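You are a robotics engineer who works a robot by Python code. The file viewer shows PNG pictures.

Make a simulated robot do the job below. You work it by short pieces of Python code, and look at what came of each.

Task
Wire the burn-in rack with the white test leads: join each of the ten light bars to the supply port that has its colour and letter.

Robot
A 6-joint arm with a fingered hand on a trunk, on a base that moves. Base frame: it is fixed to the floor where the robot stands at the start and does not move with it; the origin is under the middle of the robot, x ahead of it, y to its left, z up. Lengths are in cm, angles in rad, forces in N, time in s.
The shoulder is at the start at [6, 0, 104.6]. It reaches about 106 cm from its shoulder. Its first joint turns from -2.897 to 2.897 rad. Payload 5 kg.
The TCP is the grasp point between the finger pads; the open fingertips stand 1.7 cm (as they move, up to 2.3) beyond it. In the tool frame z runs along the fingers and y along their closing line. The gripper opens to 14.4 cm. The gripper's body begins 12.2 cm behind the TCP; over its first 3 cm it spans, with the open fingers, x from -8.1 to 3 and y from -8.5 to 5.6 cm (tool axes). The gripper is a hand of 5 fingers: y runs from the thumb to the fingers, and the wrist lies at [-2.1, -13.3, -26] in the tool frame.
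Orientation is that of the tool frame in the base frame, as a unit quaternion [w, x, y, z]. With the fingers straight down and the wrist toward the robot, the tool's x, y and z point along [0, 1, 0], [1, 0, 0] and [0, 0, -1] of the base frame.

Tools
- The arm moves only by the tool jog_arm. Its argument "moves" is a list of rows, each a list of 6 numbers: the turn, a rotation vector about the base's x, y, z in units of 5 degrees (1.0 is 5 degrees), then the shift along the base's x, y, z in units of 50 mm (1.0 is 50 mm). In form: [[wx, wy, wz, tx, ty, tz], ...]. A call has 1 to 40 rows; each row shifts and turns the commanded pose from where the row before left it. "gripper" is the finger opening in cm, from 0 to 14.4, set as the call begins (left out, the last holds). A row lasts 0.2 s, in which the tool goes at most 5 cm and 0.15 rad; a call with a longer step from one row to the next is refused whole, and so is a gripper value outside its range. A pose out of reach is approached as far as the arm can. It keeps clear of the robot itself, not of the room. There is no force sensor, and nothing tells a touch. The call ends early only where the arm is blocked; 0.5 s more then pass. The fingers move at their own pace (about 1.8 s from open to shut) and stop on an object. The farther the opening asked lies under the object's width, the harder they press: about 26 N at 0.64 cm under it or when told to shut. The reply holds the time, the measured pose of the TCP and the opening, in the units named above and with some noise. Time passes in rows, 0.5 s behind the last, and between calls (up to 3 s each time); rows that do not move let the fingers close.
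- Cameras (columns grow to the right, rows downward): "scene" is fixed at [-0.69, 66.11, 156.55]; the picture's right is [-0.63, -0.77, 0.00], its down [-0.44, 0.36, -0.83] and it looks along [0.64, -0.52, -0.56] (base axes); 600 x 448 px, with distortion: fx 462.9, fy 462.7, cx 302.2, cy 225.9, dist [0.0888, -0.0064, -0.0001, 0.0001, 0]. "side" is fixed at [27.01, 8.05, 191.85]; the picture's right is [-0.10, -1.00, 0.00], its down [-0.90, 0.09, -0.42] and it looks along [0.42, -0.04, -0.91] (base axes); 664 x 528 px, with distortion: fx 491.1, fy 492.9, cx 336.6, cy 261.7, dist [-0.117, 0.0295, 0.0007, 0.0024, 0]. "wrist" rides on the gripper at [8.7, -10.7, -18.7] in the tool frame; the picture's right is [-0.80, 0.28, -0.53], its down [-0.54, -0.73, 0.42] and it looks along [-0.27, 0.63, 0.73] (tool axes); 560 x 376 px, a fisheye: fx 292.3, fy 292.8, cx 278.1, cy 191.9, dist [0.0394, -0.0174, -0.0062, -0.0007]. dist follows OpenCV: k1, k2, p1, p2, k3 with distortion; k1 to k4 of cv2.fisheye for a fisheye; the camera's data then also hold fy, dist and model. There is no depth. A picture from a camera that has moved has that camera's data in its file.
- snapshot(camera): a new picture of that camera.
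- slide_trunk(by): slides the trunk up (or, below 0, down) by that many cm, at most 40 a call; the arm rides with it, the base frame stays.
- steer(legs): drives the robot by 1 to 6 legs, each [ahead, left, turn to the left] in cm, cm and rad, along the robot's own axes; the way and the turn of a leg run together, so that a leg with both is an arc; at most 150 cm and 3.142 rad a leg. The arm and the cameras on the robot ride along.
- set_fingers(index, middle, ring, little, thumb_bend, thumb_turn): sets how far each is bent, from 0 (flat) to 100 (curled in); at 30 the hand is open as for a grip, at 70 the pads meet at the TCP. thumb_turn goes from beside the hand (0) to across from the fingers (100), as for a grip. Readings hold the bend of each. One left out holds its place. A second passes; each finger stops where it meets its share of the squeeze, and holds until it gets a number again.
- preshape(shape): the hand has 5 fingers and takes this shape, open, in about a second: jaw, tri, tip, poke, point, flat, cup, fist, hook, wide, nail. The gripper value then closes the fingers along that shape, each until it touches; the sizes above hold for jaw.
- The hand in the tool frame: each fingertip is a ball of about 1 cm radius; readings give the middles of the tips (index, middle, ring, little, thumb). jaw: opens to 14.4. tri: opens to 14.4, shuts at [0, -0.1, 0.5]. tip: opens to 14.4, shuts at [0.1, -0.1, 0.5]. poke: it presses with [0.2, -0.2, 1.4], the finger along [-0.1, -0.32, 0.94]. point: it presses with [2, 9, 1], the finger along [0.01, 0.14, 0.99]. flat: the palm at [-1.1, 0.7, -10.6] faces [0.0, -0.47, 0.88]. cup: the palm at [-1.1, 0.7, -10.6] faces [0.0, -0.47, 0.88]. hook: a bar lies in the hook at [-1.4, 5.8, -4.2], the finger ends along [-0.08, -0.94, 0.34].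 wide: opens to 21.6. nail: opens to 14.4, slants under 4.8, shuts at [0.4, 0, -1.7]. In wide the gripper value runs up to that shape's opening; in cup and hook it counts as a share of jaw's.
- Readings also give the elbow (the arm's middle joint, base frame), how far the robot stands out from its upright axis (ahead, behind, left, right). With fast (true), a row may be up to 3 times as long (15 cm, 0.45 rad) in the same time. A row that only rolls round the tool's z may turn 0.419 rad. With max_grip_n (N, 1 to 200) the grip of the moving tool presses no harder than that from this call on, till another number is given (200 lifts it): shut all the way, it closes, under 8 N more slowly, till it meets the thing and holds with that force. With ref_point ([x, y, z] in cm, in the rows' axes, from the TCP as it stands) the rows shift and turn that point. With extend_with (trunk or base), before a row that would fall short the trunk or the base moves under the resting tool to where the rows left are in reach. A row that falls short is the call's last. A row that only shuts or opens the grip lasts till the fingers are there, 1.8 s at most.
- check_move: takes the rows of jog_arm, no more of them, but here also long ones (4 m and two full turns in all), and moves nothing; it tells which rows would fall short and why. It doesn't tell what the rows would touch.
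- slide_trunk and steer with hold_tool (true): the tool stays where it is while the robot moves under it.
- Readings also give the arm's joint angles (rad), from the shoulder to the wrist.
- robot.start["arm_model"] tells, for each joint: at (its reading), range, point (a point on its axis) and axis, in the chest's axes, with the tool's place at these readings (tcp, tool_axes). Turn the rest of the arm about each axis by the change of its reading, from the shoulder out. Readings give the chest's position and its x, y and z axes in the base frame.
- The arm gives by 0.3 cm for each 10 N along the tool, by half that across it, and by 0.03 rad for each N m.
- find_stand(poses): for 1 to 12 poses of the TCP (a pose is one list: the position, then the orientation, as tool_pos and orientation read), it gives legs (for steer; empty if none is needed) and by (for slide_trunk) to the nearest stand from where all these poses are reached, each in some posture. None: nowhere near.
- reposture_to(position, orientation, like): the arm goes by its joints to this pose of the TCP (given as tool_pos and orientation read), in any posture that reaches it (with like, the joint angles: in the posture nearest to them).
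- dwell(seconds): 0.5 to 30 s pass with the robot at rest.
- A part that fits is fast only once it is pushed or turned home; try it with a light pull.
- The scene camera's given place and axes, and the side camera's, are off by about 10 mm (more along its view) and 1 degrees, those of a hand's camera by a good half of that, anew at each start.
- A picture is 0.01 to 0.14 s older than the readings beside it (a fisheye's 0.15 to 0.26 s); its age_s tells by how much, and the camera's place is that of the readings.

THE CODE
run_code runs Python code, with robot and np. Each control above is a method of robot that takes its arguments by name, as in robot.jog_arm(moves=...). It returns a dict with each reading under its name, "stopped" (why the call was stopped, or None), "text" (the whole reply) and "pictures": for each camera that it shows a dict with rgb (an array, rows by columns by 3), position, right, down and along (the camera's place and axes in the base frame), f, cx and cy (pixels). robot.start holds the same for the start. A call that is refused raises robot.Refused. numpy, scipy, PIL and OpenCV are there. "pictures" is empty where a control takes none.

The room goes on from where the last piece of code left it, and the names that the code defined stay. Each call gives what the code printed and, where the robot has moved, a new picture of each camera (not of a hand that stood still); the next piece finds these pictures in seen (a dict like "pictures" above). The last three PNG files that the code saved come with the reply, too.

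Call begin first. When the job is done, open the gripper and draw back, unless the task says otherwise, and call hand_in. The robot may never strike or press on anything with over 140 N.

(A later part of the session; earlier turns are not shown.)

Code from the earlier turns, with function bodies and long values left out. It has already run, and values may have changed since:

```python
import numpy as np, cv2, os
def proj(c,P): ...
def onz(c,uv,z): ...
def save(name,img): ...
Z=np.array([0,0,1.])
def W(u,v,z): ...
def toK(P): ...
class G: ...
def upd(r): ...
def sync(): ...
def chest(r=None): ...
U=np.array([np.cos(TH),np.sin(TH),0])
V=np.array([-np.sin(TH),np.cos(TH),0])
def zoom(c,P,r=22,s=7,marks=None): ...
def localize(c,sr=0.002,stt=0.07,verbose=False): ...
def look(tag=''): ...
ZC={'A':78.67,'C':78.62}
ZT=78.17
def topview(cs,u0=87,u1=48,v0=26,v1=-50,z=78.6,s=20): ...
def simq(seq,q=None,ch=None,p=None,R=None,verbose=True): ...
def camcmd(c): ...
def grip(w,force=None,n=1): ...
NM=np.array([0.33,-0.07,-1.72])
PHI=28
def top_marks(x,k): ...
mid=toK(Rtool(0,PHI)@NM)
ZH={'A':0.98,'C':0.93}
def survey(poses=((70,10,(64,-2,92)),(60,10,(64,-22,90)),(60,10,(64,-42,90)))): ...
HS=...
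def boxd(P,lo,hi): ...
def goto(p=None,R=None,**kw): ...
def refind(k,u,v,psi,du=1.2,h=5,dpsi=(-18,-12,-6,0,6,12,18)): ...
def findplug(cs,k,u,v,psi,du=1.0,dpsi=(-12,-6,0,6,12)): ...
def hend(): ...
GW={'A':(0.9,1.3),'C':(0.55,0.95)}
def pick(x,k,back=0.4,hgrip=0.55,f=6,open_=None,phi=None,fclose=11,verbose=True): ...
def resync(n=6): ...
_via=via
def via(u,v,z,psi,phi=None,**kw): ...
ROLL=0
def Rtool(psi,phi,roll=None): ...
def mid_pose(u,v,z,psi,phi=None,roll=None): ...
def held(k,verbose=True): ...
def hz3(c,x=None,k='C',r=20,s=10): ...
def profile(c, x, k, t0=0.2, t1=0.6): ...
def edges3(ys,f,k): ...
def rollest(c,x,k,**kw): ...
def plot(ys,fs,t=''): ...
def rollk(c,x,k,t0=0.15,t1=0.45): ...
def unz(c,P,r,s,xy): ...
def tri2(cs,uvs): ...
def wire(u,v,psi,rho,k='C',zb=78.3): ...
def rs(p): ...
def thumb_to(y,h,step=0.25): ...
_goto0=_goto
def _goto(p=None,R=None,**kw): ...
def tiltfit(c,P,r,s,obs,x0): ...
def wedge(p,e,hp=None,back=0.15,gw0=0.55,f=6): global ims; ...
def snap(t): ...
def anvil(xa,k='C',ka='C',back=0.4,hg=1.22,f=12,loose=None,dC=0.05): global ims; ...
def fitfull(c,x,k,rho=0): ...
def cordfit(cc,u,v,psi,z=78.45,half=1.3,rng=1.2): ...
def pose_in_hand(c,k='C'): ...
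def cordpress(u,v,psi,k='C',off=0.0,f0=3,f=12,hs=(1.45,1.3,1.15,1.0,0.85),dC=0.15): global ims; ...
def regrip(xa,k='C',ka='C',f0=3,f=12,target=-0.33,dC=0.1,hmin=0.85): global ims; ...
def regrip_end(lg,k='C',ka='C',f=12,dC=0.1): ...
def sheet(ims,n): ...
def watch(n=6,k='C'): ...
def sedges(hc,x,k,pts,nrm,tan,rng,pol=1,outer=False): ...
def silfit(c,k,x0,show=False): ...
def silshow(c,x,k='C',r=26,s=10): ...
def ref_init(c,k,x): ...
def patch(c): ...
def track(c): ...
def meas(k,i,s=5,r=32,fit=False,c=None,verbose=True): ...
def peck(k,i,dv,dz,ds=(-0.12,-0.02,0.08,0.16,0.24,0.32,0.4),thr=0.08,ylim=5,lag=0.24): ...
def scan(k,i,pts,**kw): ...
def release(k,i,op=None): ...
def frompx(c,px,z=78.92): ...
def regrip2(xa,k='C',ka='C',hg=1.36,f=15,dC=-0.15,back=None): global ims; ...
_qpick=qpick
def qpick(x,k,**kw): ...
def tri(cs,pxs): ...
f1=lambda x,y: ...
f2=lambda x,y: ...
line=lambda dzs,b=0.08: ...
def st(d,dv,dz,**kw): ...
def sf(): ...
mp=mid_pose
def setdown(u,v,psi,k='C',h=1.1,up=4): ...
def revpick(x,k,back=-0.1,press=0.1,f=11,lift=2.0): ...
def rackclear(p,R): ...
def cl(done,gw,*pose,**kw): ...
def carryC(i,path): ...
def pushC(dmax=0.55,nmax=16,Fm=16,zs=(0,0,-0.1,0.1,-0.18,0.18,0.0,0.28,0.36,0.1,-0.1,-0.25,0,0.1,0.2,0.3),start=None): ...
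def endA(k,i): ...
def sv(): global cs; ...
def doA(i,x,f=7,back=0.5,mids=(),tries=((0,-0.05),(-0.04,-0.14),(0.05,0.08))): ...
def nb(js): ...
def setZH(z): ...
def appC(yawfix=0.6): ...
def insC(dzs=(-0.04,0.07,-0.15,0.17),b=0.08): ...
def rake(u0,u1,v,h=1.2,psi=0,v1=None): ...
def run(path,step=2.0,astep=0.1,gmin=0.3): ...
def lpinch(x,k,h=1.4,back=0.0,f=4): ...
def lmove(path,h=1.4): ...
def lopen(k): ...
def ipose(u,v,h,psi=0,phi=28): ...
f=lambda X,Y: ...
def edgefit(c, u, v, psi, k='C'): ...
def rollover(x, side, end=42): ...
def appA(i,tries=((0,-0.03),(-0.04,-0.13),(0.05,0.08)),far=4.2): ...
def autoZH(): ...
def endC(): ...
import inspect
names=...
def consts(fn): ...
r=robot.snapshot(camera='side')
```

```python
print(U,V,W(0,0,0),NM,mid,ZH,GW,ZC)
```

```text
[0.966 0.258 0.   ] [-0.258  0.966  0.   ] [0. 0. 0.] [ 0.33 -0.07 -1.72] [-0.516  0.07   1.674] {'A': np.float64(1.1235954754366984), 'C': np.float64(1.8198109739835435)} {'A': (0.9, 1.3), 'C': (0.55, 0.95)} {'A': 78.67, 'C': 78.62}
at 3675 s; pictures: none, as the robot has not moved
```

```python
cp0,cR0=chest()
for dl,df,dzc in ((30,0,0),(38,0,0),(38,5,0),(30,5,0),(30,5,10)):
    ch=(cp0+dl*cR0[:,1]+df*cR0[:,0]+dzc*Z,cR0); sh=dl*cR0[:,1]+df*cR0[:,0]+dzc*Z
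    print('left',dl,'fwd',df,'up',dzc)
    seq=[mp(75,35,100,50),mp(85,55,95,85),mp(89.6,62,83,90),mp(89.6,62,79.1,90),mp(89.6,62,83,90),mp(91,55,95,90),mp(92,42,110,90,40),mp(92,28,122,90,50),mp(80,20,124,70,50),mp(70,20,124,50,50)]
    print(simq(seq,ch=ch,p=G.cp+sh,R=G.cR))
```

```text
left 30 fwd 0 up 0
[75.385 35.35  98.326] [-0.157 -0.067  0.     1.754 -0.564  0.841  0.998] E 0.00 marg 0.72 q6min 0.84 wrist [ 56.159  33.129 120.297]
[85.115 55.508 93.326] [-0.272  0.416  0.     1.275 -0.006  0.789  0.239] E 0.00 marg 0.84 q6min 0.73 wrist [ 70.64   42.66  115.297]
[89.67  62.516 81.326] [-0.33   0.698  0.     1.135  0.117  0.635  0.176] E 0.00 marg 1.10 q6min 0.64 wrist [ 76.37   48.456 103.297]
[89.67  62.516 77.426] [-0.33   0.726  0.     1.186  0.183  0.547  0.151] E 0.00 marg 1.13 q6min 0.55 wrist [76.37  48.456 99.397]
[89.67  62.516 81.326] [-0.33   0.698  0.     1.135  0.117  0.635  0.176] E 0.00 marg 1.10 q6min 0.59 wrist [ 76.37   48.456 103.297]
[91.07  55.516 93.326] [-0.223  0.654  0.     0.914  0.041  0.971  0.038] E 0.00 marg 0.88 q6min 0.69 wrist [ 77.77   41.456 115.297]
[ 92.07   42.853 108.47 ] [ 0.038  0.889  0.     0.208  0.107  1.571 -0.167] E 0.00 marg 0.17 q6min 1.02 wrist [ 78.77   24.532 127.038]
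[ 92.07   29.105 120.642] [ 0.292  0.817  0.     0.205  0.37   1.635 -0.219] E 4.93 marg 0.17 q6min 1.59 wrist [ 78.77    7.838 135.745]
[ 80.444  21.015 122.642] [ 0.427  1.017  0.    -0.457 -0.013  2.107 -0.032] E 3.15 marg -0.49 q6min 1.68 wrist [ 60.672   5.579 137.745]
[ 70.764  20.802 122.642] [ 0.385  1.149  0.    -1.026 -0.683  2.659 -0.069] E 0.00 marg -1.06 q6min 2.23 wrist [ 46.906  13.059 137.745]
False
left 38 fwd 0 up 0
[75.385 35.35  98.326] [ 0.031 -0.082  0.     1.769 -0.354  0.786  0.731] E 0.00 marg 0.71 q6min 0.79 wrist [ 56.159  33.129 120.297]
[85.115 55.508 93.326] [-0.137  0.365  0.     1.348  0.135  0.807  0.022] E 0.00 marg 0.82 q6min 0.73 wrist [ 70.64   42.66  115.297]
[89.67  62.516 81.326] [-0.212  0.627  0.     1.25   0.284  0.634 -0.058] E 0.00 marg 1.21 q6min 0.63 wrist [ 76.37   48.456 103.297]
[89.67  62.516 77.426] [-0.212  0.658  0.     1.297  0.371  0.553 -0.11 ] E 0.00 marg 1.24 q6min 0.55 wrist [76.37  48.456 99.397]
[89.67  62.516 81.326] [-0.212  0.627  0.     1.25   0.284  0.634 -0.058] E 0.00 marg 1.21 q6min 0.59 wrist [ 76.37   48.456 103.297]
[91.07  55.516 93.326] [-0.101  0.601  0.     0.998  0.147  0.986 -0.134] E 0.00 marg 0.96 q6min 0.70 wrist [ 77.77   41.456 115.297]
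[ 92.07   42.853 108.47 ] [ 0.161  0.896  0.     0.205  0.159  1.633 -0.286] E 0.48 marg 0.17 q6min 1.05 wrist [ 78.77   24.532 127.038]
[ 92.07   29.105 120.642] [ 0.406  0.835  0.     0.205  0.421  1.672 -0.307] E 6.51 marg 0.17 q6min 1.64 wrist [ 78.77    7.838 135.745]
[ 80.444  21.015 122.642] [ 0.562  0.907  0.    -0.185  0.13   2.013 -0.149] E 4.80 marg -0.22 q6min 1.71 wrist [ 60.672   5.579 137.745]
[ 70.764  20.802 122.642] [ 0.578  1.141  0.    -0.924 -0.401  2.508 -0.026] E 0.00 marg -0.96 q6min 2.15 wrist [ 46.906  13.059 137.745]
False
left 38 fwd 5 up 0
[75.385 35.35  98.326] [ 0.035 -0.223  0.     1.905 -0.35   0.791  0.722] E 0.00 marg 0.65 q6min 0.79 wrist [ 56.159  33.129 120.297]
[85.115 55.508 93.326] [-0.15   0.218  0.     1.544  0.16   0.747  0.031] E 0.00 marg 0.68 q6min 0.71 wrist [ 70.64   42.66  115.297]
[89.67  62.516 81.326] [-0.23   0.482  0.     1.475  0.353  0.543 -0.077] E 0.00 marg 1.02 q6min 0.54 wrist [ 76.37   48.456 103.297]
[89.67  62.516 77.426] [-0.23   0.519  0.     1.518  0.463  0.462 -0.154] E 0.00 marg 1.05 q6min 0.46 wrist [76.37  48.456 99.397]
[89.67  62.516 81.326] [-0.23   0.482  0.     1.475  0.353  0.543 -0.077] E 0.00 marg 1.07 q6min 0.50 wrist [ 76.37   48.456 103.297]
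[91.07  55.516 93.326] [-0.109  0.426  0.     1.262  0.205  0.887 -0.145] E 0.00 marg 1.12 q6min 0.61 wrist [ 77.77   41.456 115.297]
[ 92.07   42.853 108.47 ] [ 0.174  0.536  0.     0.809  0.296  1.413 -0.369] E 0.00 marg 0.77 q6min 0.95 wrist [ 78.77   24.532 127.038]
[ 92.07   29.105 120.642] [ 0.436  0.802  0.     0.205  0.373  1.808 -0.363] E 3.89 marg 0.17 q6min 1.50 wrist [ 78.77    7.838 135.745]
[ 80.444  21.015 122.642] [ 0.615  0.29   0.     0.888  0.369  1.627 -0.332] E 2.27 marg 0.17 q6min 1.63 wrist [ 60.672   5.579 137.745]
[ 70.764  20.802 122.642] [ 0.657 -0.195  0.     1.445  0.328  1.307 -0.046] E 0.00 marg 1.04 q6min 1.31 wrist [ 46.906  13.059 137.745]
False
left 30 fwd 5 up 0
[75.385 35.35  98.326] [-0.178 -0.206  0.     1.89  -0.586  0.853  1.021] E 0.00 marg 0.67 q6min 0.85 wrist [ 56.159  33.129 120.297]
[85.115 55.508 93.326] [-0.296  0.27   0.     1.477 -0.001  0.719  0.281] E 0.00 marg 0.70 q6min 0.70 wrist [ 70.64   42.66  115.297]
[89.67  62.516 81.326] [-0.357  0.549  0.     1.373  0.155  0.528  0.203] E 0.00 marg 1.10 q6min 0.53 wrist [ 76.37   48.456 103.297]
[89.67  62.516 77.426] [-0.357  0.583  0.     1.418  0.234  0.44   0.164] E 0.00 marg 1.15 q6min 0.44 wrist [76.37  48.456 99.397]
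[89.67  62.516 81.326] [-0.357  0.549  0.     1.373  0.155  0.528  0.203] E 0.00 marg 1.17 q6min 0.48 wrist [ 76.37   48.456 103.297]
[91.07  55.516 93.326] [-0.241  0.472  0.     1.195  0.089  0.853  0.055] E 0.00 marg 1.16 q6min 0.59 wrist [ 77.77   41.456 115.297]
[ 92.07   42.853 108.47 ] [ 0.041  0.497  0.     0.868  0.269  1.293 -0.229] E 0.00 marg 0.83 q6min 0.90 wrist [ 78.77   24.532 127.038]
[ 92.07   29.105 120.642] [ 0.315  0.781  0.     0.205  0.32   1.769 -0.27 ] E 2.24 marg 0.17 q6min 1.36 wrist [ 78.77    7.838 135.745]
[ 80.444  21.015 122.642] [ 0.472  1.087  0.    -0.671 -0.08   2.304 -0.071] E 0.53 marg -0.71 q6min 1.81 wrist [ 60.672   5.579 137.745]
[ 70.764  20.802 122.642] [ 0.449  1.147  0.    -1.132 -1.052  3.142 -0.475] E 0.12 marg -1.17 q6min 2.42 wrist [ 46.906  13.059 137.745]
False
left 30 fwd 5 up 10
[75.385 35.35  98.326] [-0.178 -0.165  0.     2.097 -0.661  0.587  1.276] E 0.00 marg 0.47 q6min 0.59 wrist [ 56.159  33.129 120.297]
[85.115 55.508 93.326] [-0.297  0.326  0.     1.649  0.163  0.46   0.243] E 0.00 marg 0.50 q6min 0.42 wrist [ 70.64   42.66  115.297]
[89.67  62.516 81.326] [-0.357  0.653  0.     1.465  0.406  0.315  0.05 ] E 0.00 marg 0.94 q6min 0.32 wrist [ 76.37   48.456 103.297]
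[89.67  62.516 77.426] [-0.357  0.707  0.     1.481  0.572  0.247 -0.087] E 0.00 marg 1.08 q6min 0.25 wrist [76.37  48.456 99.397]
[89.67  62.516 81.326] [-0.357  0.653  0.     1.465  0.406  0.315  0.05 ] E 0.00 marg 1.09 q6min 0.28 wrist [ 76.37   48.456 103.297]
[91.07  55.516 93.326] [-0.241  0.508  0.     1.385  0.272  0.604 -0.015] E 0.00 marg 1.11 q6min 0.37 wrist [ 77.77   41.456 115.297]
[ 92.07   42.853 108.47 ] [ 0.041  0.436  0.     1.206  0.469  1.033 -0.354] E 0.00 marg 1.17 q6min 0.65 wrist [ 78.77   24.532 127.038]
[ 92.07   29.105 120.642] [ 0.313  0.599  0.     0.743  0.459  1.537 -0.456] E 0.00 marg 0.71 q6min 1.10 wrist [ 78.77    7.838 135.745]
[ 80.444  21.015 122.642] [ 0.472  0.045  0.     1.452  0.541  1.234 -0.349] E 0.00 marg 0.92 q6min 1.23 wrist [ 60.672   5.579 137.745]
[ 70.764  20.802 122.642] [ 0.447 -0.394  0.     1.866  0.381  0.943  0.102] E 0.00 marg 0.70 q6min 0.94 wrist [ 46.906  13.059 137.745]
True
at 3675 s; pictures: none, as the robot has not moved
```

```python
via(68,0,101,10); robot.dwell(seconds=0.5); resync()
for _ in range(2): c=localize(look(),verbose=True)
base0=np.array(G.last['robot x, y, heading']); ch0=chest()
r=upd(robot.steer(legs=[[5,30,0]]) if False else robot.steer(legs=[[0,30,0],[5,0,0]])); print(r['text']); sync(); resync()
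print(toK(G.p+G.R@NM))
via(72,10,101,10); robot.dwell(seconds=0.5)
for _ in range(2): c=localize(look(),verbose=True)
```

```text
resync [0.01 0.18 0.04] [0.13 0.09 0.17] sd [0. 0. 0.]
loc n 138 mad 0.2 tcp [68.479  0.148 99.307] -read [-0.054 -0.092 -0.063] -cmd [-0.054 -0.092 -0.063]
loc n 134 mad 0.17 tcp [68.484  0.148 99.306] -read [-0.05  -0.092 -0.064] -cmd [-0.05  -0.092 -0.064]
t: 3681.6
tool_pos: [62.54, 48.33, 99.34]
orientation: [-0.053, 0.947, 0.211, 0.235]
grip_width: 2.43
shape: nail
bend: [72.0, 93.0, 95.0, 96.0, 48.0, 100.0]
fingertips: [[0.26, 2.28, -1.68], [-1.14, -0.47, -6.72], [-3.55, -0.94, -7.92], [-5.21, -1.16, -8.85], [0.34, -2.39, -1.75]]
joint angles: [-0.363, -0.131, 0.0, 1.792, -1.21, 1.501, 1.674]
elbow: [11.21, 29.36, 121.08]
trunk travel left (down, up): [-26.5, 32.5]
robot x, y, heading: [5.54, 27.95, 0.289]
stands out: [61.2, 31.9, 31.9, 31.9]
chest position: [6.05, 28.19, 85.64]
chest axes: [[0.9595, 0.2818, -0.0006], [-0.2818, 0.9595, -0.0006], [0.0004, 0.0008, 1.0]]
resync [0.   0.01 0.  ] [ 0.03 -0.    0.05] sd [0.    0.005 0.   ]
[ 72.388  30.529 101.025]
loc n 52 mad 0.24 tcp [72.463  9.925 99.305] -read [-0.054  0.005 -0.195] -cmd [-0.057 -0.076 -0.056]
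loc n 50 mad 0.26 tcp [72.46   9.929 99.308] -read [-0.058  0.01  -0.192] -cmd [-0.06  -0.071 -0.053]
at 3687 s; pictures: scene, wrist, side
```

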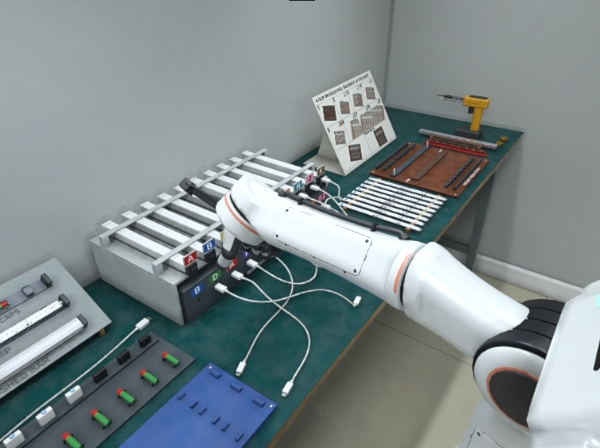

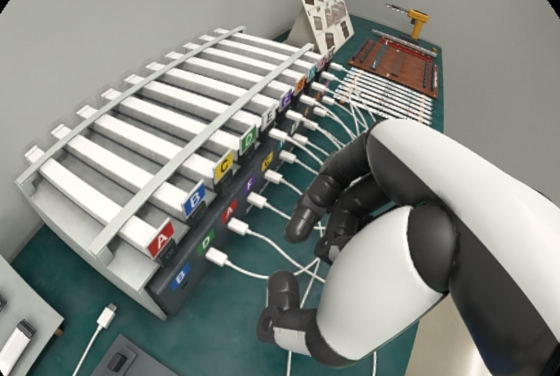

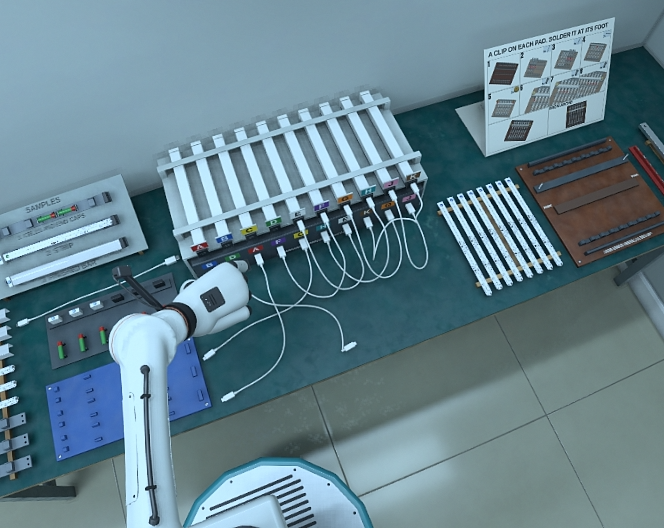

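```python
via(75,35,100,50); via(85,52,96,85); robot.dwell(seconds=0.5); c1=camcmd(look())
via(87.5,62,89,90); robot.dwell(seconds=0.5); c2=camcmd(look())
x=findplug([c2],'C',89.6,62,90,du=1.5,dpsi=(-24,-18,-12,-6,0,6,12,18,24))
save('a.png',sheet([zoom(c2,W(*x[:3]),40,7,top_marks(x,'C')),zoom(c1,W(*x[:3]),40,7,top_marks(x,'C'))],2))
save('b.png',topview([c1,c2],u0=102,u1=72,v0=76,v1=15))
```

```text
code73:21: RuntimeWarning: invalid value encountered in divide
  p=p0+off[:,None]; a=S(p+ins@R.T); b=S(p+outs@R.T); sc=((np.clip(a-b,-40,70)+0.25*np.minimum(a,170))*w).sum(1)/w.sum(); i=np.argmax(sc)
plug C [89.6  62.   78.62 90.    0.    0.  ] 0 9
at 3695 s; pictures: scene, wrist, side, a.png, b.png
```

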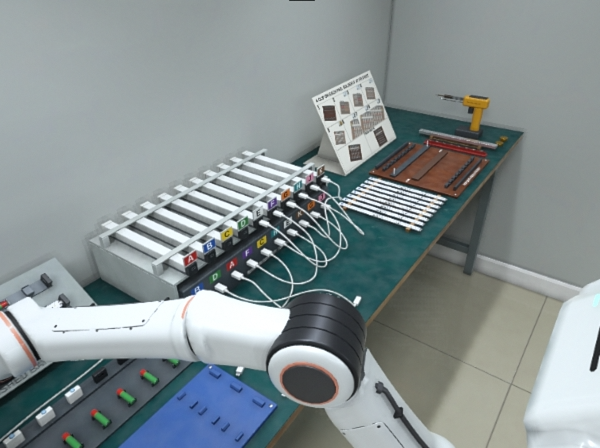

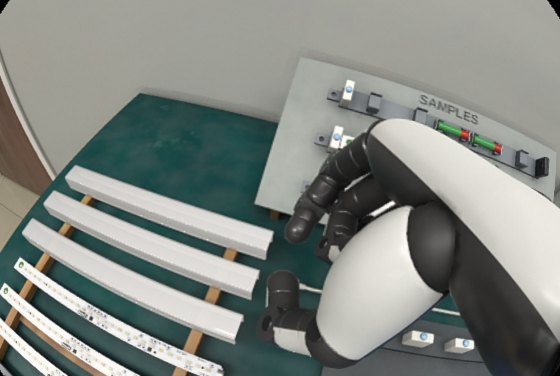

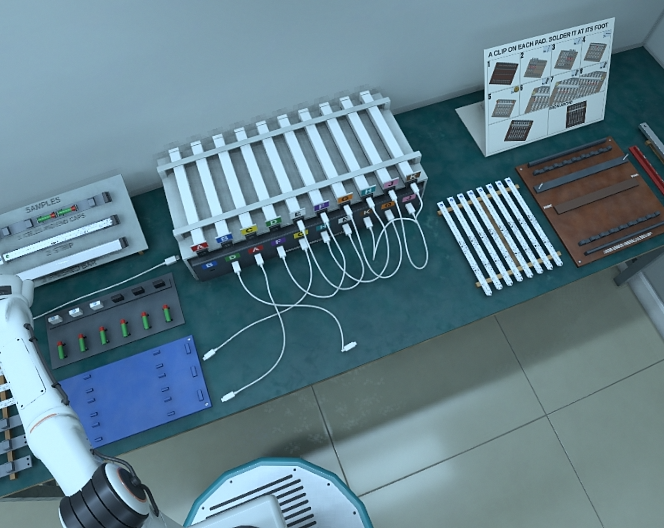

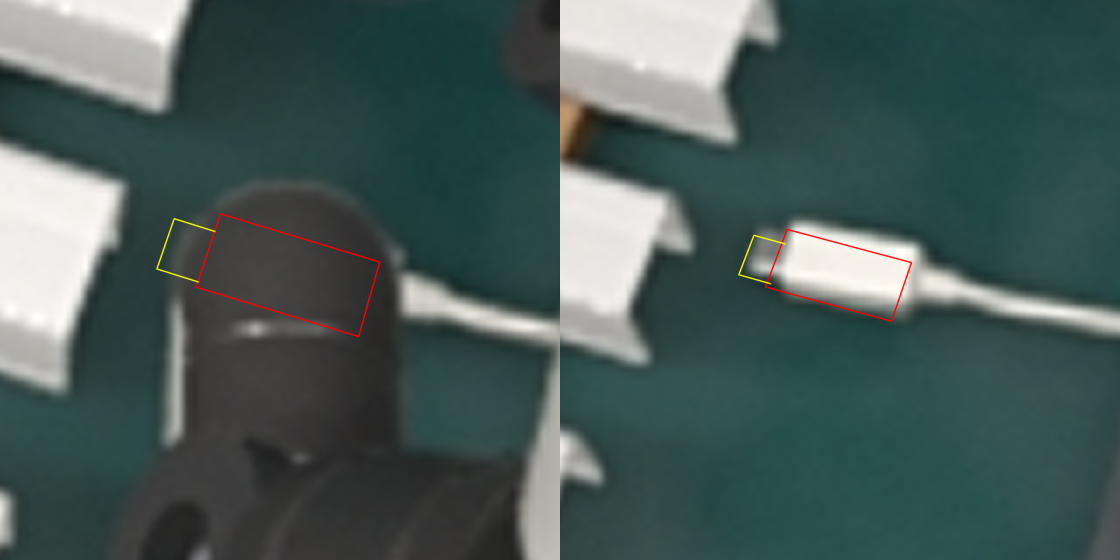

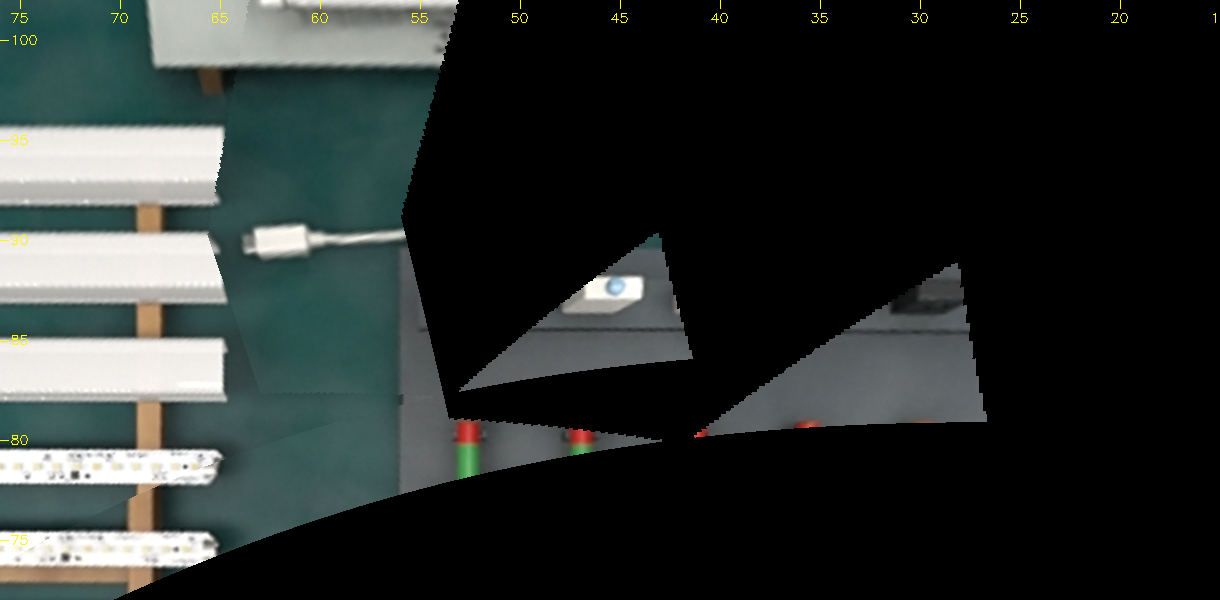

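```python
print(PHI,ROLL)
for ph in (28,20,15,10):
    p,R=mp(89.9,61.7,ZT+0.9,95,ph); P=toK(p+HS[:,:3]@R.T); r=HS[:,3]
    print(ph,'caps',(boxd(P,np.array([85,24,70]),np.array([89.5,54.5,ZT+3.2]))-r).min().round(2),'chan',(boxd(P,np.array([70,64.8,70]),np.array([97,100,ZT+3.5]))-r).min().round(2),'board',(boxd(P,np.array([97,20,70]),np.array([110,70,ZT+12]))-r).min().round(2))
    simq([(p,R)])
x,im=refind('C',89.9,62,95,h=6); save('a.png',im)
```

```text
28 0
28 caps 1.39 chan 1.68 board -0.84
[89.925 62.22  77.396] [-0.318  0.602  0.     1.388  0.394  0.507 -0.102] E 0.00 marg 1.17 q6min 0.51 wrist [77.901 47.054 99.367]
20 caps 1.59 chan 1.64 board -0.8
[89.945 61.983 77.341] [-0.363  0.61   0.     1.331  0.036  0.564  0.147] E 0.00 marg 1.19 q6min 0.56 wrist [ 77.643  50.    101.055]
15 caps 1.78 chan 1.61 board -0.78
[89.959 61.832 77.323] [-0.392  0.622  0.     1.292 -0.157  0.622  0.257] E 0.00 marg 1.20 q6min 0.62 wrist [ 77.473  51.948 101.894]
10 caps 2.04 chan 1.58 board -0.75
[89.972 61.68  77.319] [-0.422  0.638  0.     1.249 -0.323  0.692  0.332] E 0.00 marg 1.21 q6min 0.64 wrist [ 77.296  53.963 102.559]
plug C [89.74 61.83 78.62 94.94 -0.01 -0.  ] 35 0.1
at 3696 s; pictures: scene, wrist, side, a.png
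```

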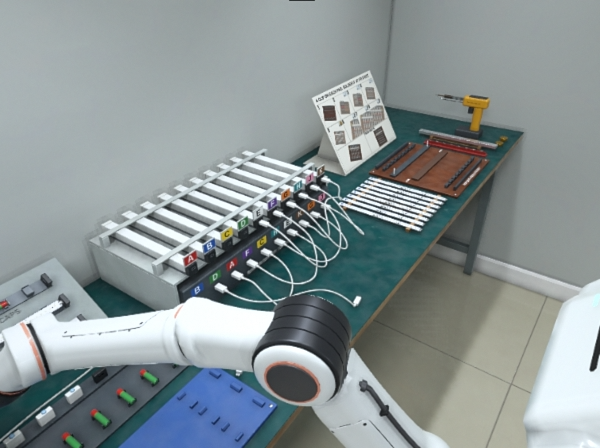

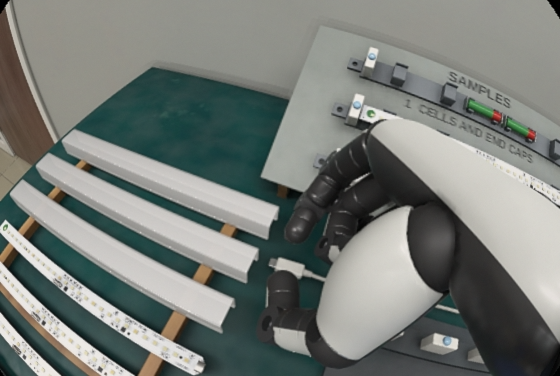

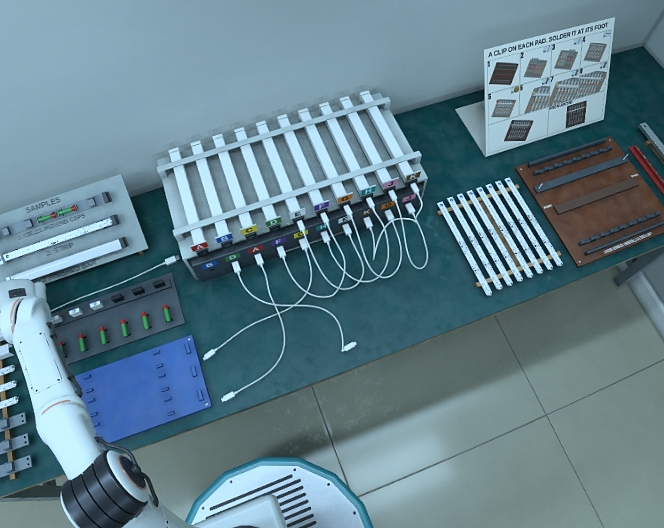

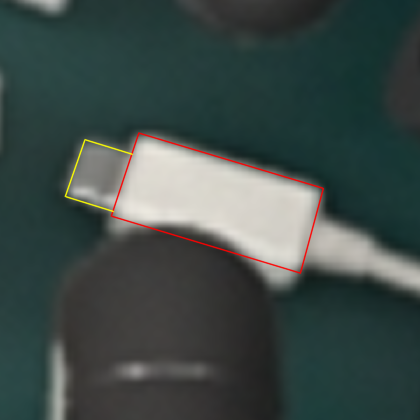

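```python
c3=G.fc
for a,b in (((255,205),(262,175)),((300,58),(320,25))):
    t=tri([c2,c3],[a,b]); print(t, toK(t[0] if isinstance(t,tuple) else t))
for a,b in (((112,322),(148,248)),((55,258),(120,175))):
    t=tri([seen['scene'],seen['side']],[a,b]); print(t, toK(t[0] if isinstance(t,tuple) else t))
p,R=mp(89.74,61.5,ZT+0.9,95,28); P=toK(p+HS[:,:3]@R.T); r=HS[:,3]
i=np.argsort(-(P[:,0]+r))[:8]; print(np.c_[P[i],r[i]])
```

```text
[95.181 67.135 83.219] [109.284  40.294  83.219]
[111.273  67.566  92.693] [124.941  36.557  92.693]
[98.415 27.154 76.902] [102.089   0.834  76.902]
[114.888  27.44   88.523] [118.078  -3.142  88.523]
[[96.582 60.969 82.187  1.1  ]
 [95.9   59.585 84.883  1.1  ]
 [95.119 58.191 87.578  1.4  ]
 [94.344 59.012 80.801  1.1  ]
 [94.291 61.917 79.397  1.   ]
 [94.068 56.437 80.469  1.1  ]
 [93.29  53.853 80.495  1.1  ]
 [92.751 50.835 84.358  1.4  ]]
at 3696 s; pictures: none, as the robot has not moved
```

```python
via(86,64,96,95); robot.dwell(seconds=0.5); c4=camcmd(look())
via(88,58,92,60); robot.dwell(seconds=0.5); c5=camcmd(look())
P0=W(97,67.5,80.5); ims=[]
for c in (c1,c2,c3,c4,c5):
    px=proj(c,np.array([P0]))[0]; print(px.round(1),toK(c['position']))
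    ims.append(zoom(c,P0,40,6))
save('a.png',sheet(ims,3))
```

```text
[185.4 207.4] [ 75.069  52.955 114.91 ]
[256.1 206.3] [ 77.524  62.086 107.91 ]
[264.2 179.9] [ 77.962  61.041 103.08 ]
[278.6 232.8] [ 76.054  63.216 114.91 ]
[179.9 245. ] [ 79.403  63.062 110.91 ]
at 3701 s; pictures: scene, wrist, side, a.png
```

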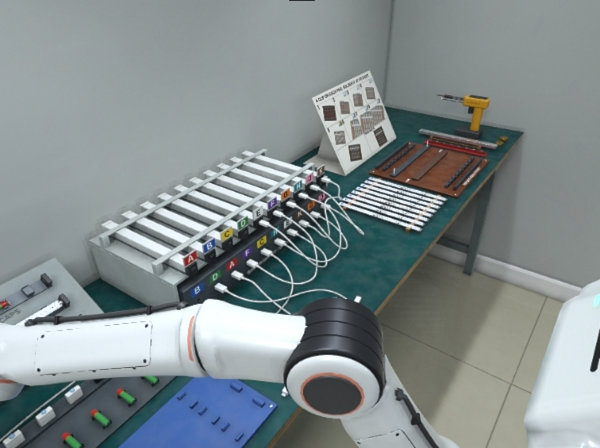

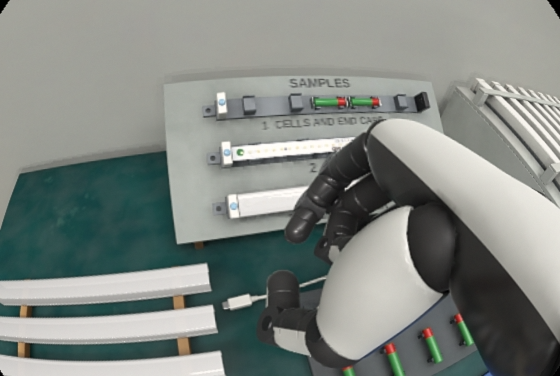

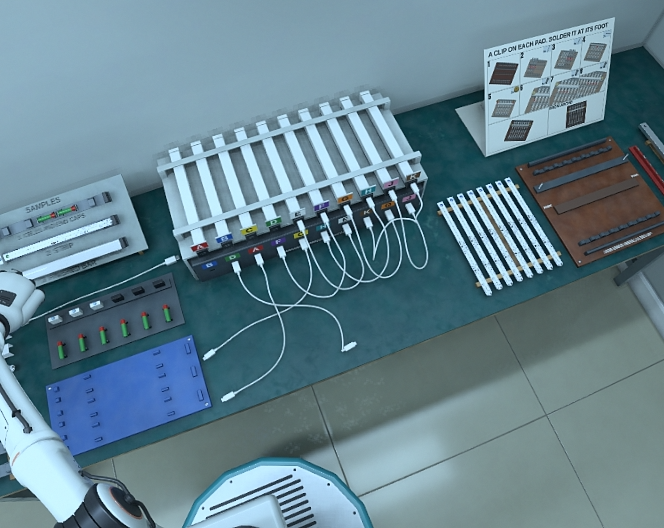

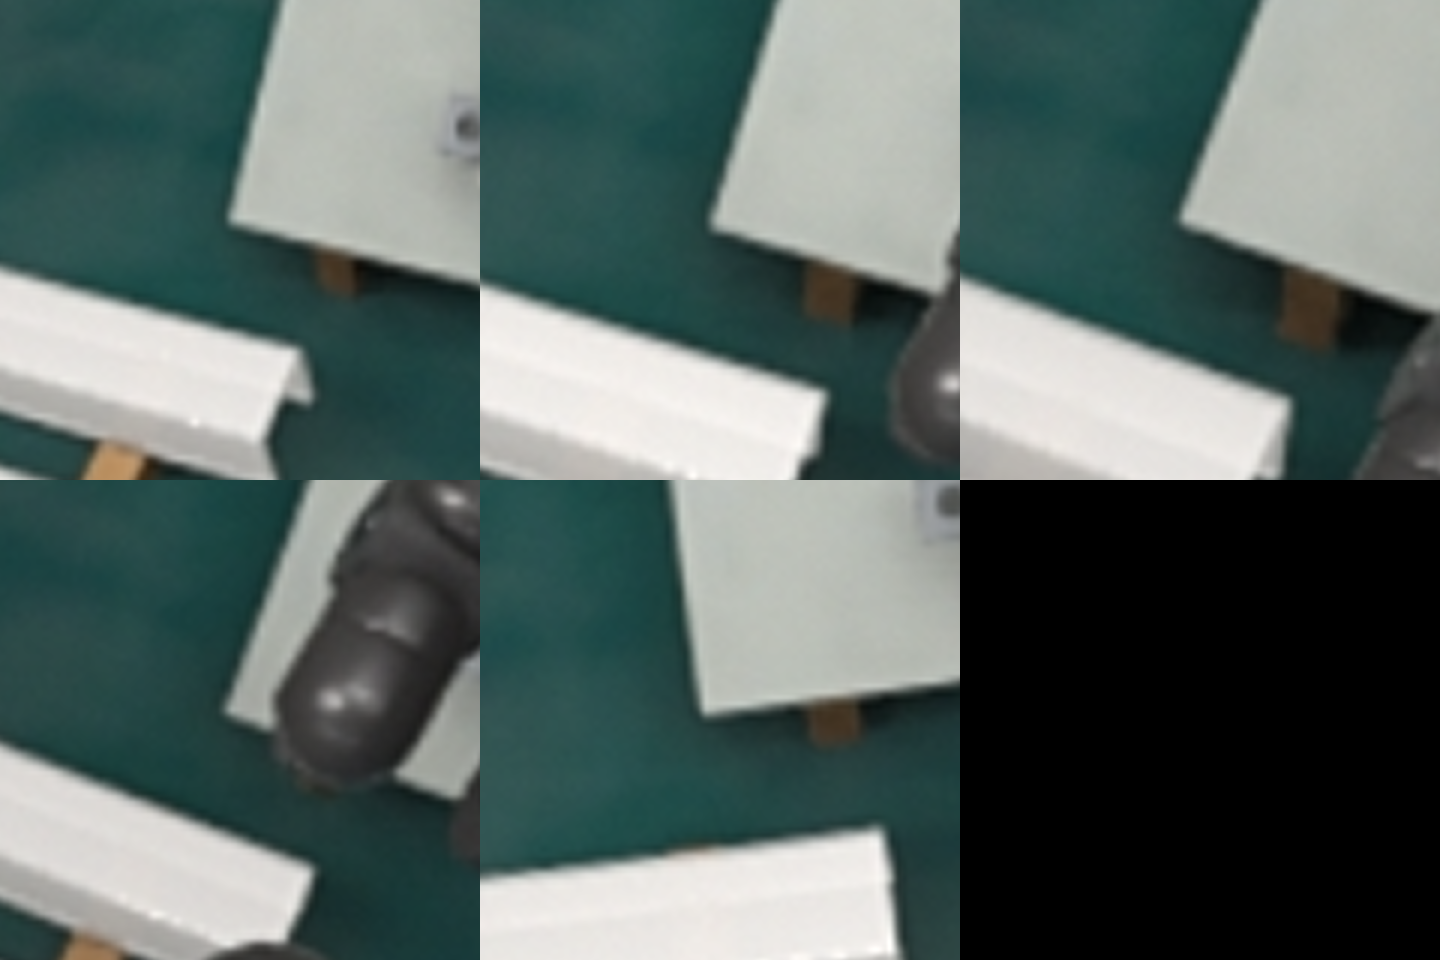

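```python
def uz(c,P,r,s,xy):
    uv=proj(c,P)[0]; x0,y0=int(round(uv[0]))-r,int(round(uv[1]))-r
    return (x0+(xy[0]+.5)/s-.5, y0+(xy[1]+.5)/s-.5)
cc=[c1,c2,c3,c4,c5]; xy=[(228,221),(229,227),(218,222),(224,234),(222,237)]
px=[uz(c,P0,40,6,p) for c,p in zip(cc,xy)]; t=tri(cc,px); print(t,[(proj(c,W(*t))[0]-p).round(1) for c,p in zip(cc,px)])
print(tri([c2,c3,c5],[(300,58),(320,25),(164,82)]))
print('sample cap',onz(c5,np.array([[233,200.]]),84.0), toK(onz(c5,np.array([[233,200.]]),84.0)), toK(onz(c5,np.array([[233,219.]]),82.0)))
```

```text
[96.822 67.822 81.139] [array([-0.4,  1.8]), array([-0.5, -0.1]), array([ 1.1, -0.7]), array([ 0.5, -1.1]), array([-0.3, -0. ])]
[113.923  67.921  91.815]
sample cap [[80.917 84.32  84.   ]] [[99.938 60.579 84.   ]] [[98.664 60.812 82.   ]]
at 3701 s; pictures: none, as the robot has not moved
```

```python
def boardclear(p,R):
    P=toK(p+HS[:,:3]@R.T); r=HS[:,3]; d=P[:,[0,2]]-[96.8,81.14]; t=d@[0.85,0.53]; n=d@[-0.53,0.85]
    return round(float((np.where(t>0,n,np.linalg.norm(d,axis=1))-r).min()),2)
ROLL=-6
print([boardclear(*mp(89.74,61.8,ZT+h,95)) for h in (4,2,1.3)])
x=np.array([89.74,61.83,78.62,95,0,0])
via(88.5,61.8,ZT+7,95,grip=1.9,force=20); via(89.74,61.8,ZT+4,95,step=1.2); via(89.74,61.8,ZT+2.1,95,step=0.7); robot.dwell(seconds=0.5)
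e=toK(G.p+G.R@NM-G.cp-G.cR@NM); print('e',e)
c=camcmd(look()); y=findplug([c],'C',89.74,61.83,95,du=0.6); ims=[zoom(c,W(*y[:3]),30,7,top_marks(y,'C')),zoom(c,W(96.8,62,81.1),70,3)]
save('a.png',sheet(ims,2))
```

```text
[2.16, 1.57, 1.02]
e [-0.104 -0.077 -0.134]
plug C [89.76 61.74 78.62 94.67  0.04  0.01] 29 0.15
at 3706 s; pictures: scene, wrist, side, a.png
```

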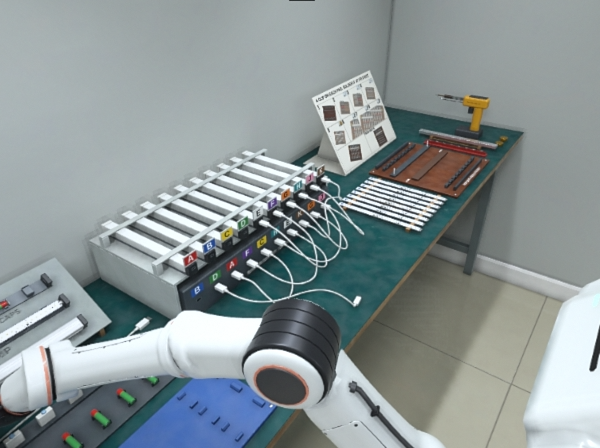

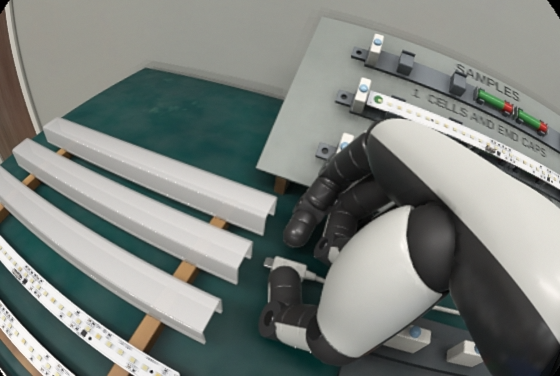

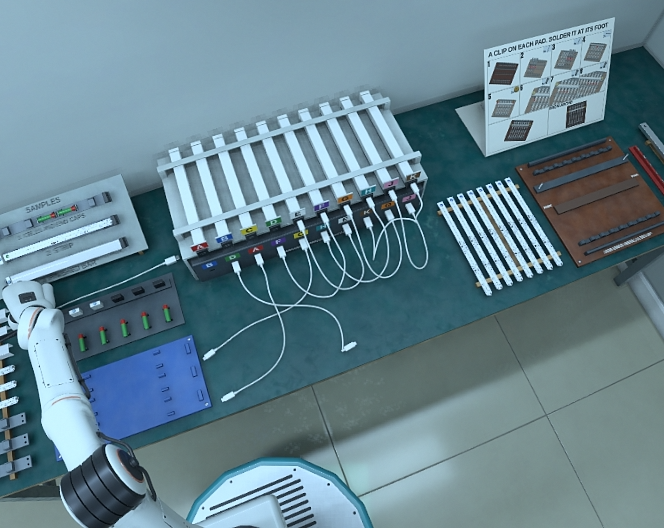

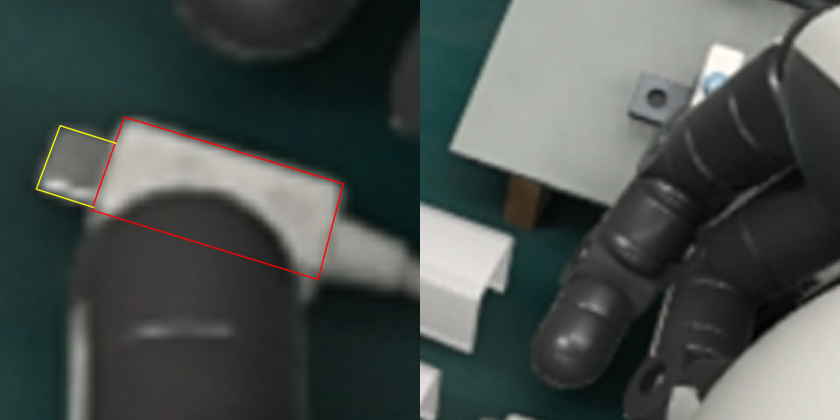

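```python
via(89.8,61.75,ZT+1.47,95,step=0.3); grip(0,4,5); print(G.last['grip_width'])
lmove([(88.7,61.75,97),(87.5,61.75,100)],h=1.47); lopen('C'); ROLL=0
x,im=refind('C',87.5,61.75,100,h=5); save('a.png',im)
print(boardclear(*mp(x[0],x[1],ZT+0.9,x[3])))
p,R=mp(x[0],x[1]-0.35,ZT+0.9,x[3]); P=toK(p+HS[:,:3]@R.T); r=HS[:,3]
print('caps',(boxd(P,np.array([85,24,70]),np.array([89.5,54.5,ZT+3.2]))-r).min().round(2),'chan',(boxd(P,np.array([70,64.8,70]),np.array([97,100,ZT+3.5]))-r).min().round(2))
```

```text
0.44
0.43 0.42 plug C [ 87.43  61.7   78.62 109.69   0.     0.27] 43 0.22
1.71
caps 1.08 chan 0.89
at 3714 s; pictures: scene, wrist, side, a.png
```

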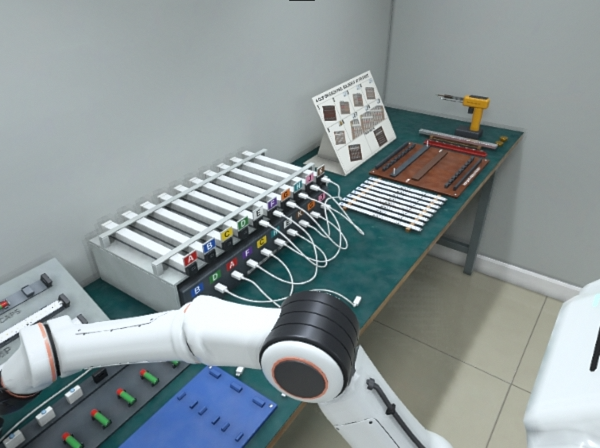

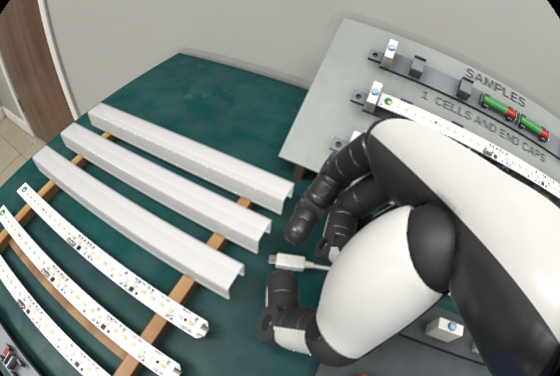

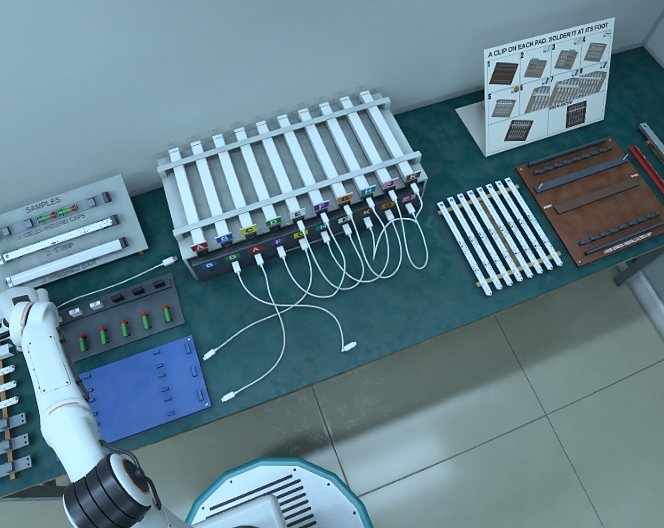

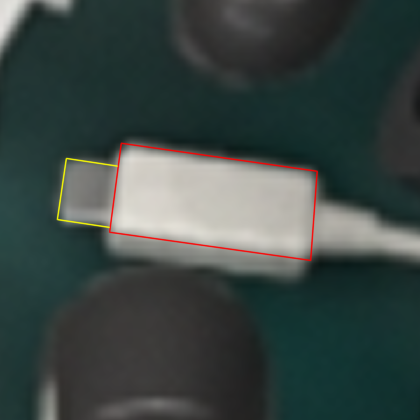

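```python
print(simq([mp(x[0],x[1],ZT+4,x[3]),mp(x[0],x[1],ZT+0.9,x[3])]))
c=qpick(x,'C',back=0.35,lift=2.2); ims=[hz3(c)]
via(88.5,60.5,ZT+7,103,step=1); robot.dwell(seconds=0.5); c=held('C'); ims.append(hz3(c))
save('a.png',sheet(ims,2))
```

```text
[87.326 62.21  80.496] [-0.271  0.597  0.     1.316  0.514  0.773 -0.529] E 0.00 marg 1.16 q6min 0.68 wrist [ 79.542  44.491 102.467]
[87.326 62.21  77.396] [-0.271  0.624  0.     1.352  0.585  0.719 -0.585] E 0.00 marg 1.21 q6min 0.72 wrist [79.542 44.491 99.367]
True
e [-0.08 -0.09  0.01] refit [ 0.07 -0.07  0.    0.02 -0.01  0.17] 44 0.21
  held gw 0.68 rel [0.27 0.05] yaw 4.1 27
  held gw 0.77 rel [0.26 0.01] yaw 2.9 25
at 3724 s; pictures: scene, wrist, side, a.png
```

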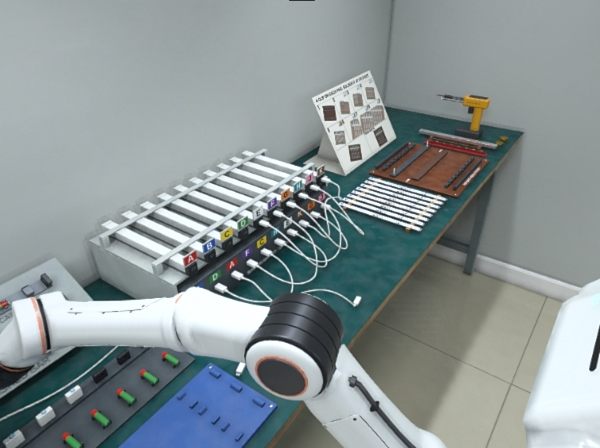

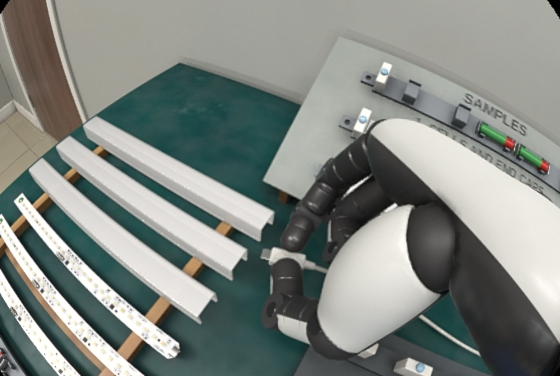

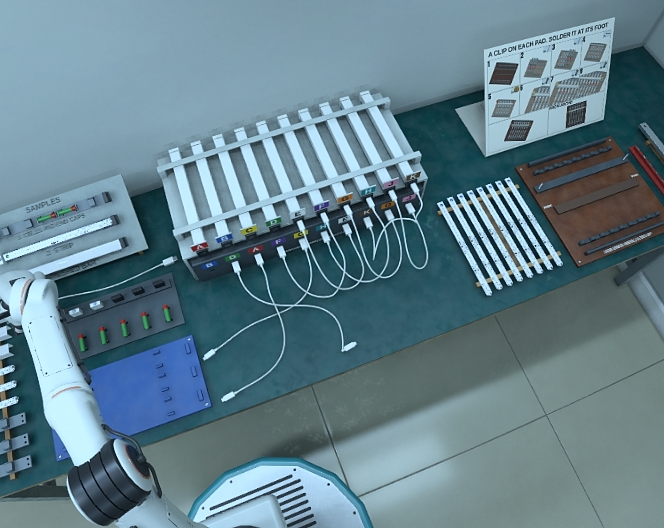

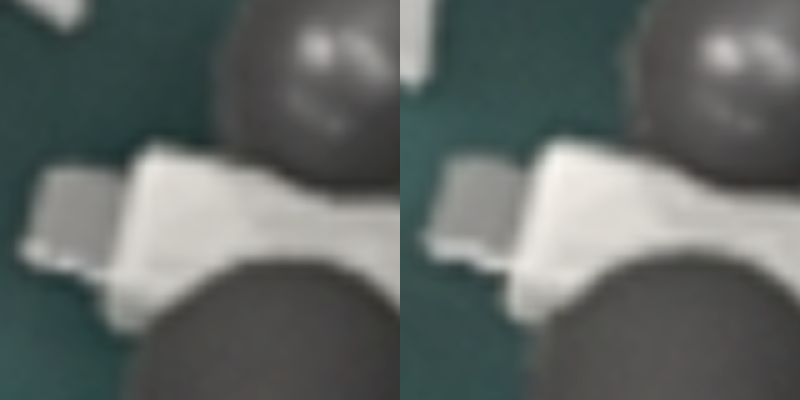

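```python
ok=run([(89.5,58,91,97),(90,55.5,93,93,32)],step=1.3)
r=upd(robot.slide_trunk(by=12)); print(r['stopped'],r['grip_width'],r['trunk travel left (down, up)']); sync(); print(toK(G.p+G.R@NM))
path=[(90.5,48,112,90,42),(91,41,119,90,50),(91,36,124,90,55)]
print(simq([mp(*p) for p in path+[(90,34,128,90,55),(80,30,128,80,55),(70,26,128,60,55)]]))
c=held('C'); save('a.png',hz3(c))
```

```text
0.69 0.69 None 0.69 [-38.5, 20.5]
[ 89.707  55.418 104.931]
[ 90.57   48.906 110.501] [-0.044  0.384  0.     1.292  0.51   0.933 -0.276] E 0.00 marg 1.25 q6min 0.82 wrist [ 77.27   29.948 128.418]
[ 91.07   42.105 117.642] [ 0.112  0.41   0.     1.151  0.587  1.172 -0.379] E 0.00 marg 1.12 q6min 0.99 wrist [ 77.77   20.838 132.745]
[ 91.07   37.22  122.743] [ 0.215  0.458  0.     1.002  0.601  1.35  -0.401] E 0.00 marg 0.97 q6min 1.23 wrist [ 77.77   14.717 135.936]
[ 90.07   35.22  126.743] [ 0.252  0.479  0.     0.871  0.537  1.466 -0.367] E 0.00 marg 0.84 q6min 1.41 wrist [ 76.77   12.717 139.936]
[ 80.281  31.189 126.743] [ 0.346  0.052  0.     1.437  0.619  1.286 -0.378] E 0.00 marg 1.02 q6min 1.29 wrist [ 63.275  11.338 139.936]
[ 70.67   27.021 126.743] [ 0.416 -0.382  0.     1.85   0.55   1.035 -0.071] E 0.00 marg 0.72 q6min 1.04 wrist [ 47.901  14.184 139.936]
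True
  held gw 0.69 rel [0.32 0.17] yaw 2.5 18
at 3729 s; pictures: scene, wrist, side, a.png
```

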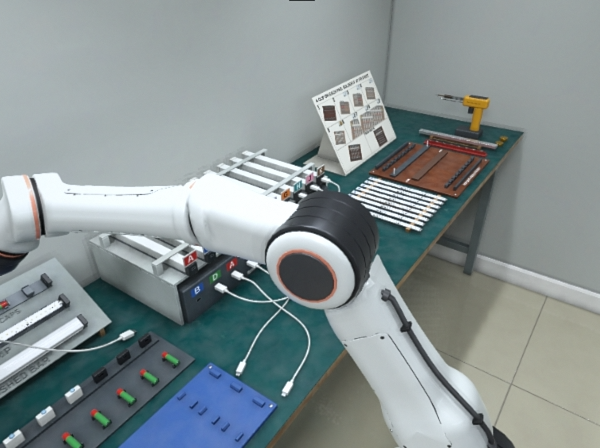

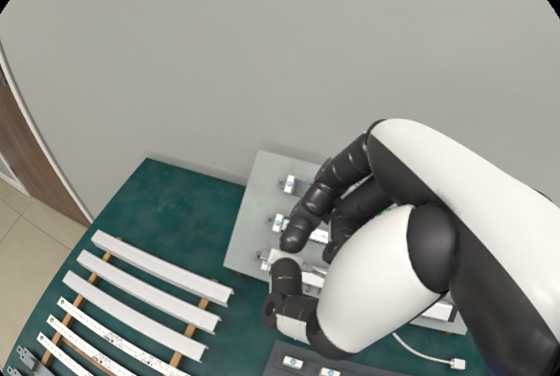

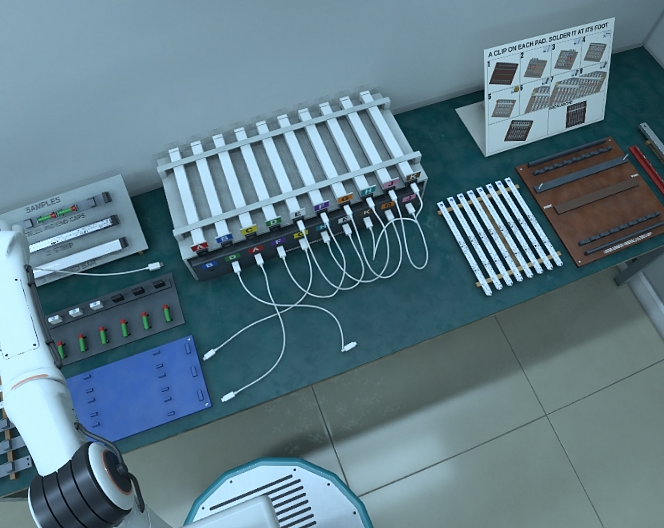

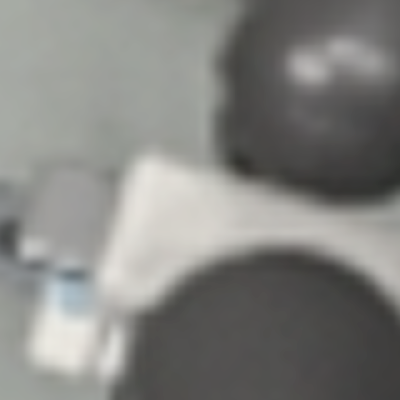

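```python
ok=run([(91.5,50,112,90,42),(92,44,119,90,50),(92,39,124,90,55),(91.5,38,129,90,55)],step=1.2); robot.dwell(seconds=2)
c=look(); save('a.png',hz3(c))
```

```text
0.69 0.69 0.69 0.69
at 3739 s; pictures: scene, wrist, side, a.png
```

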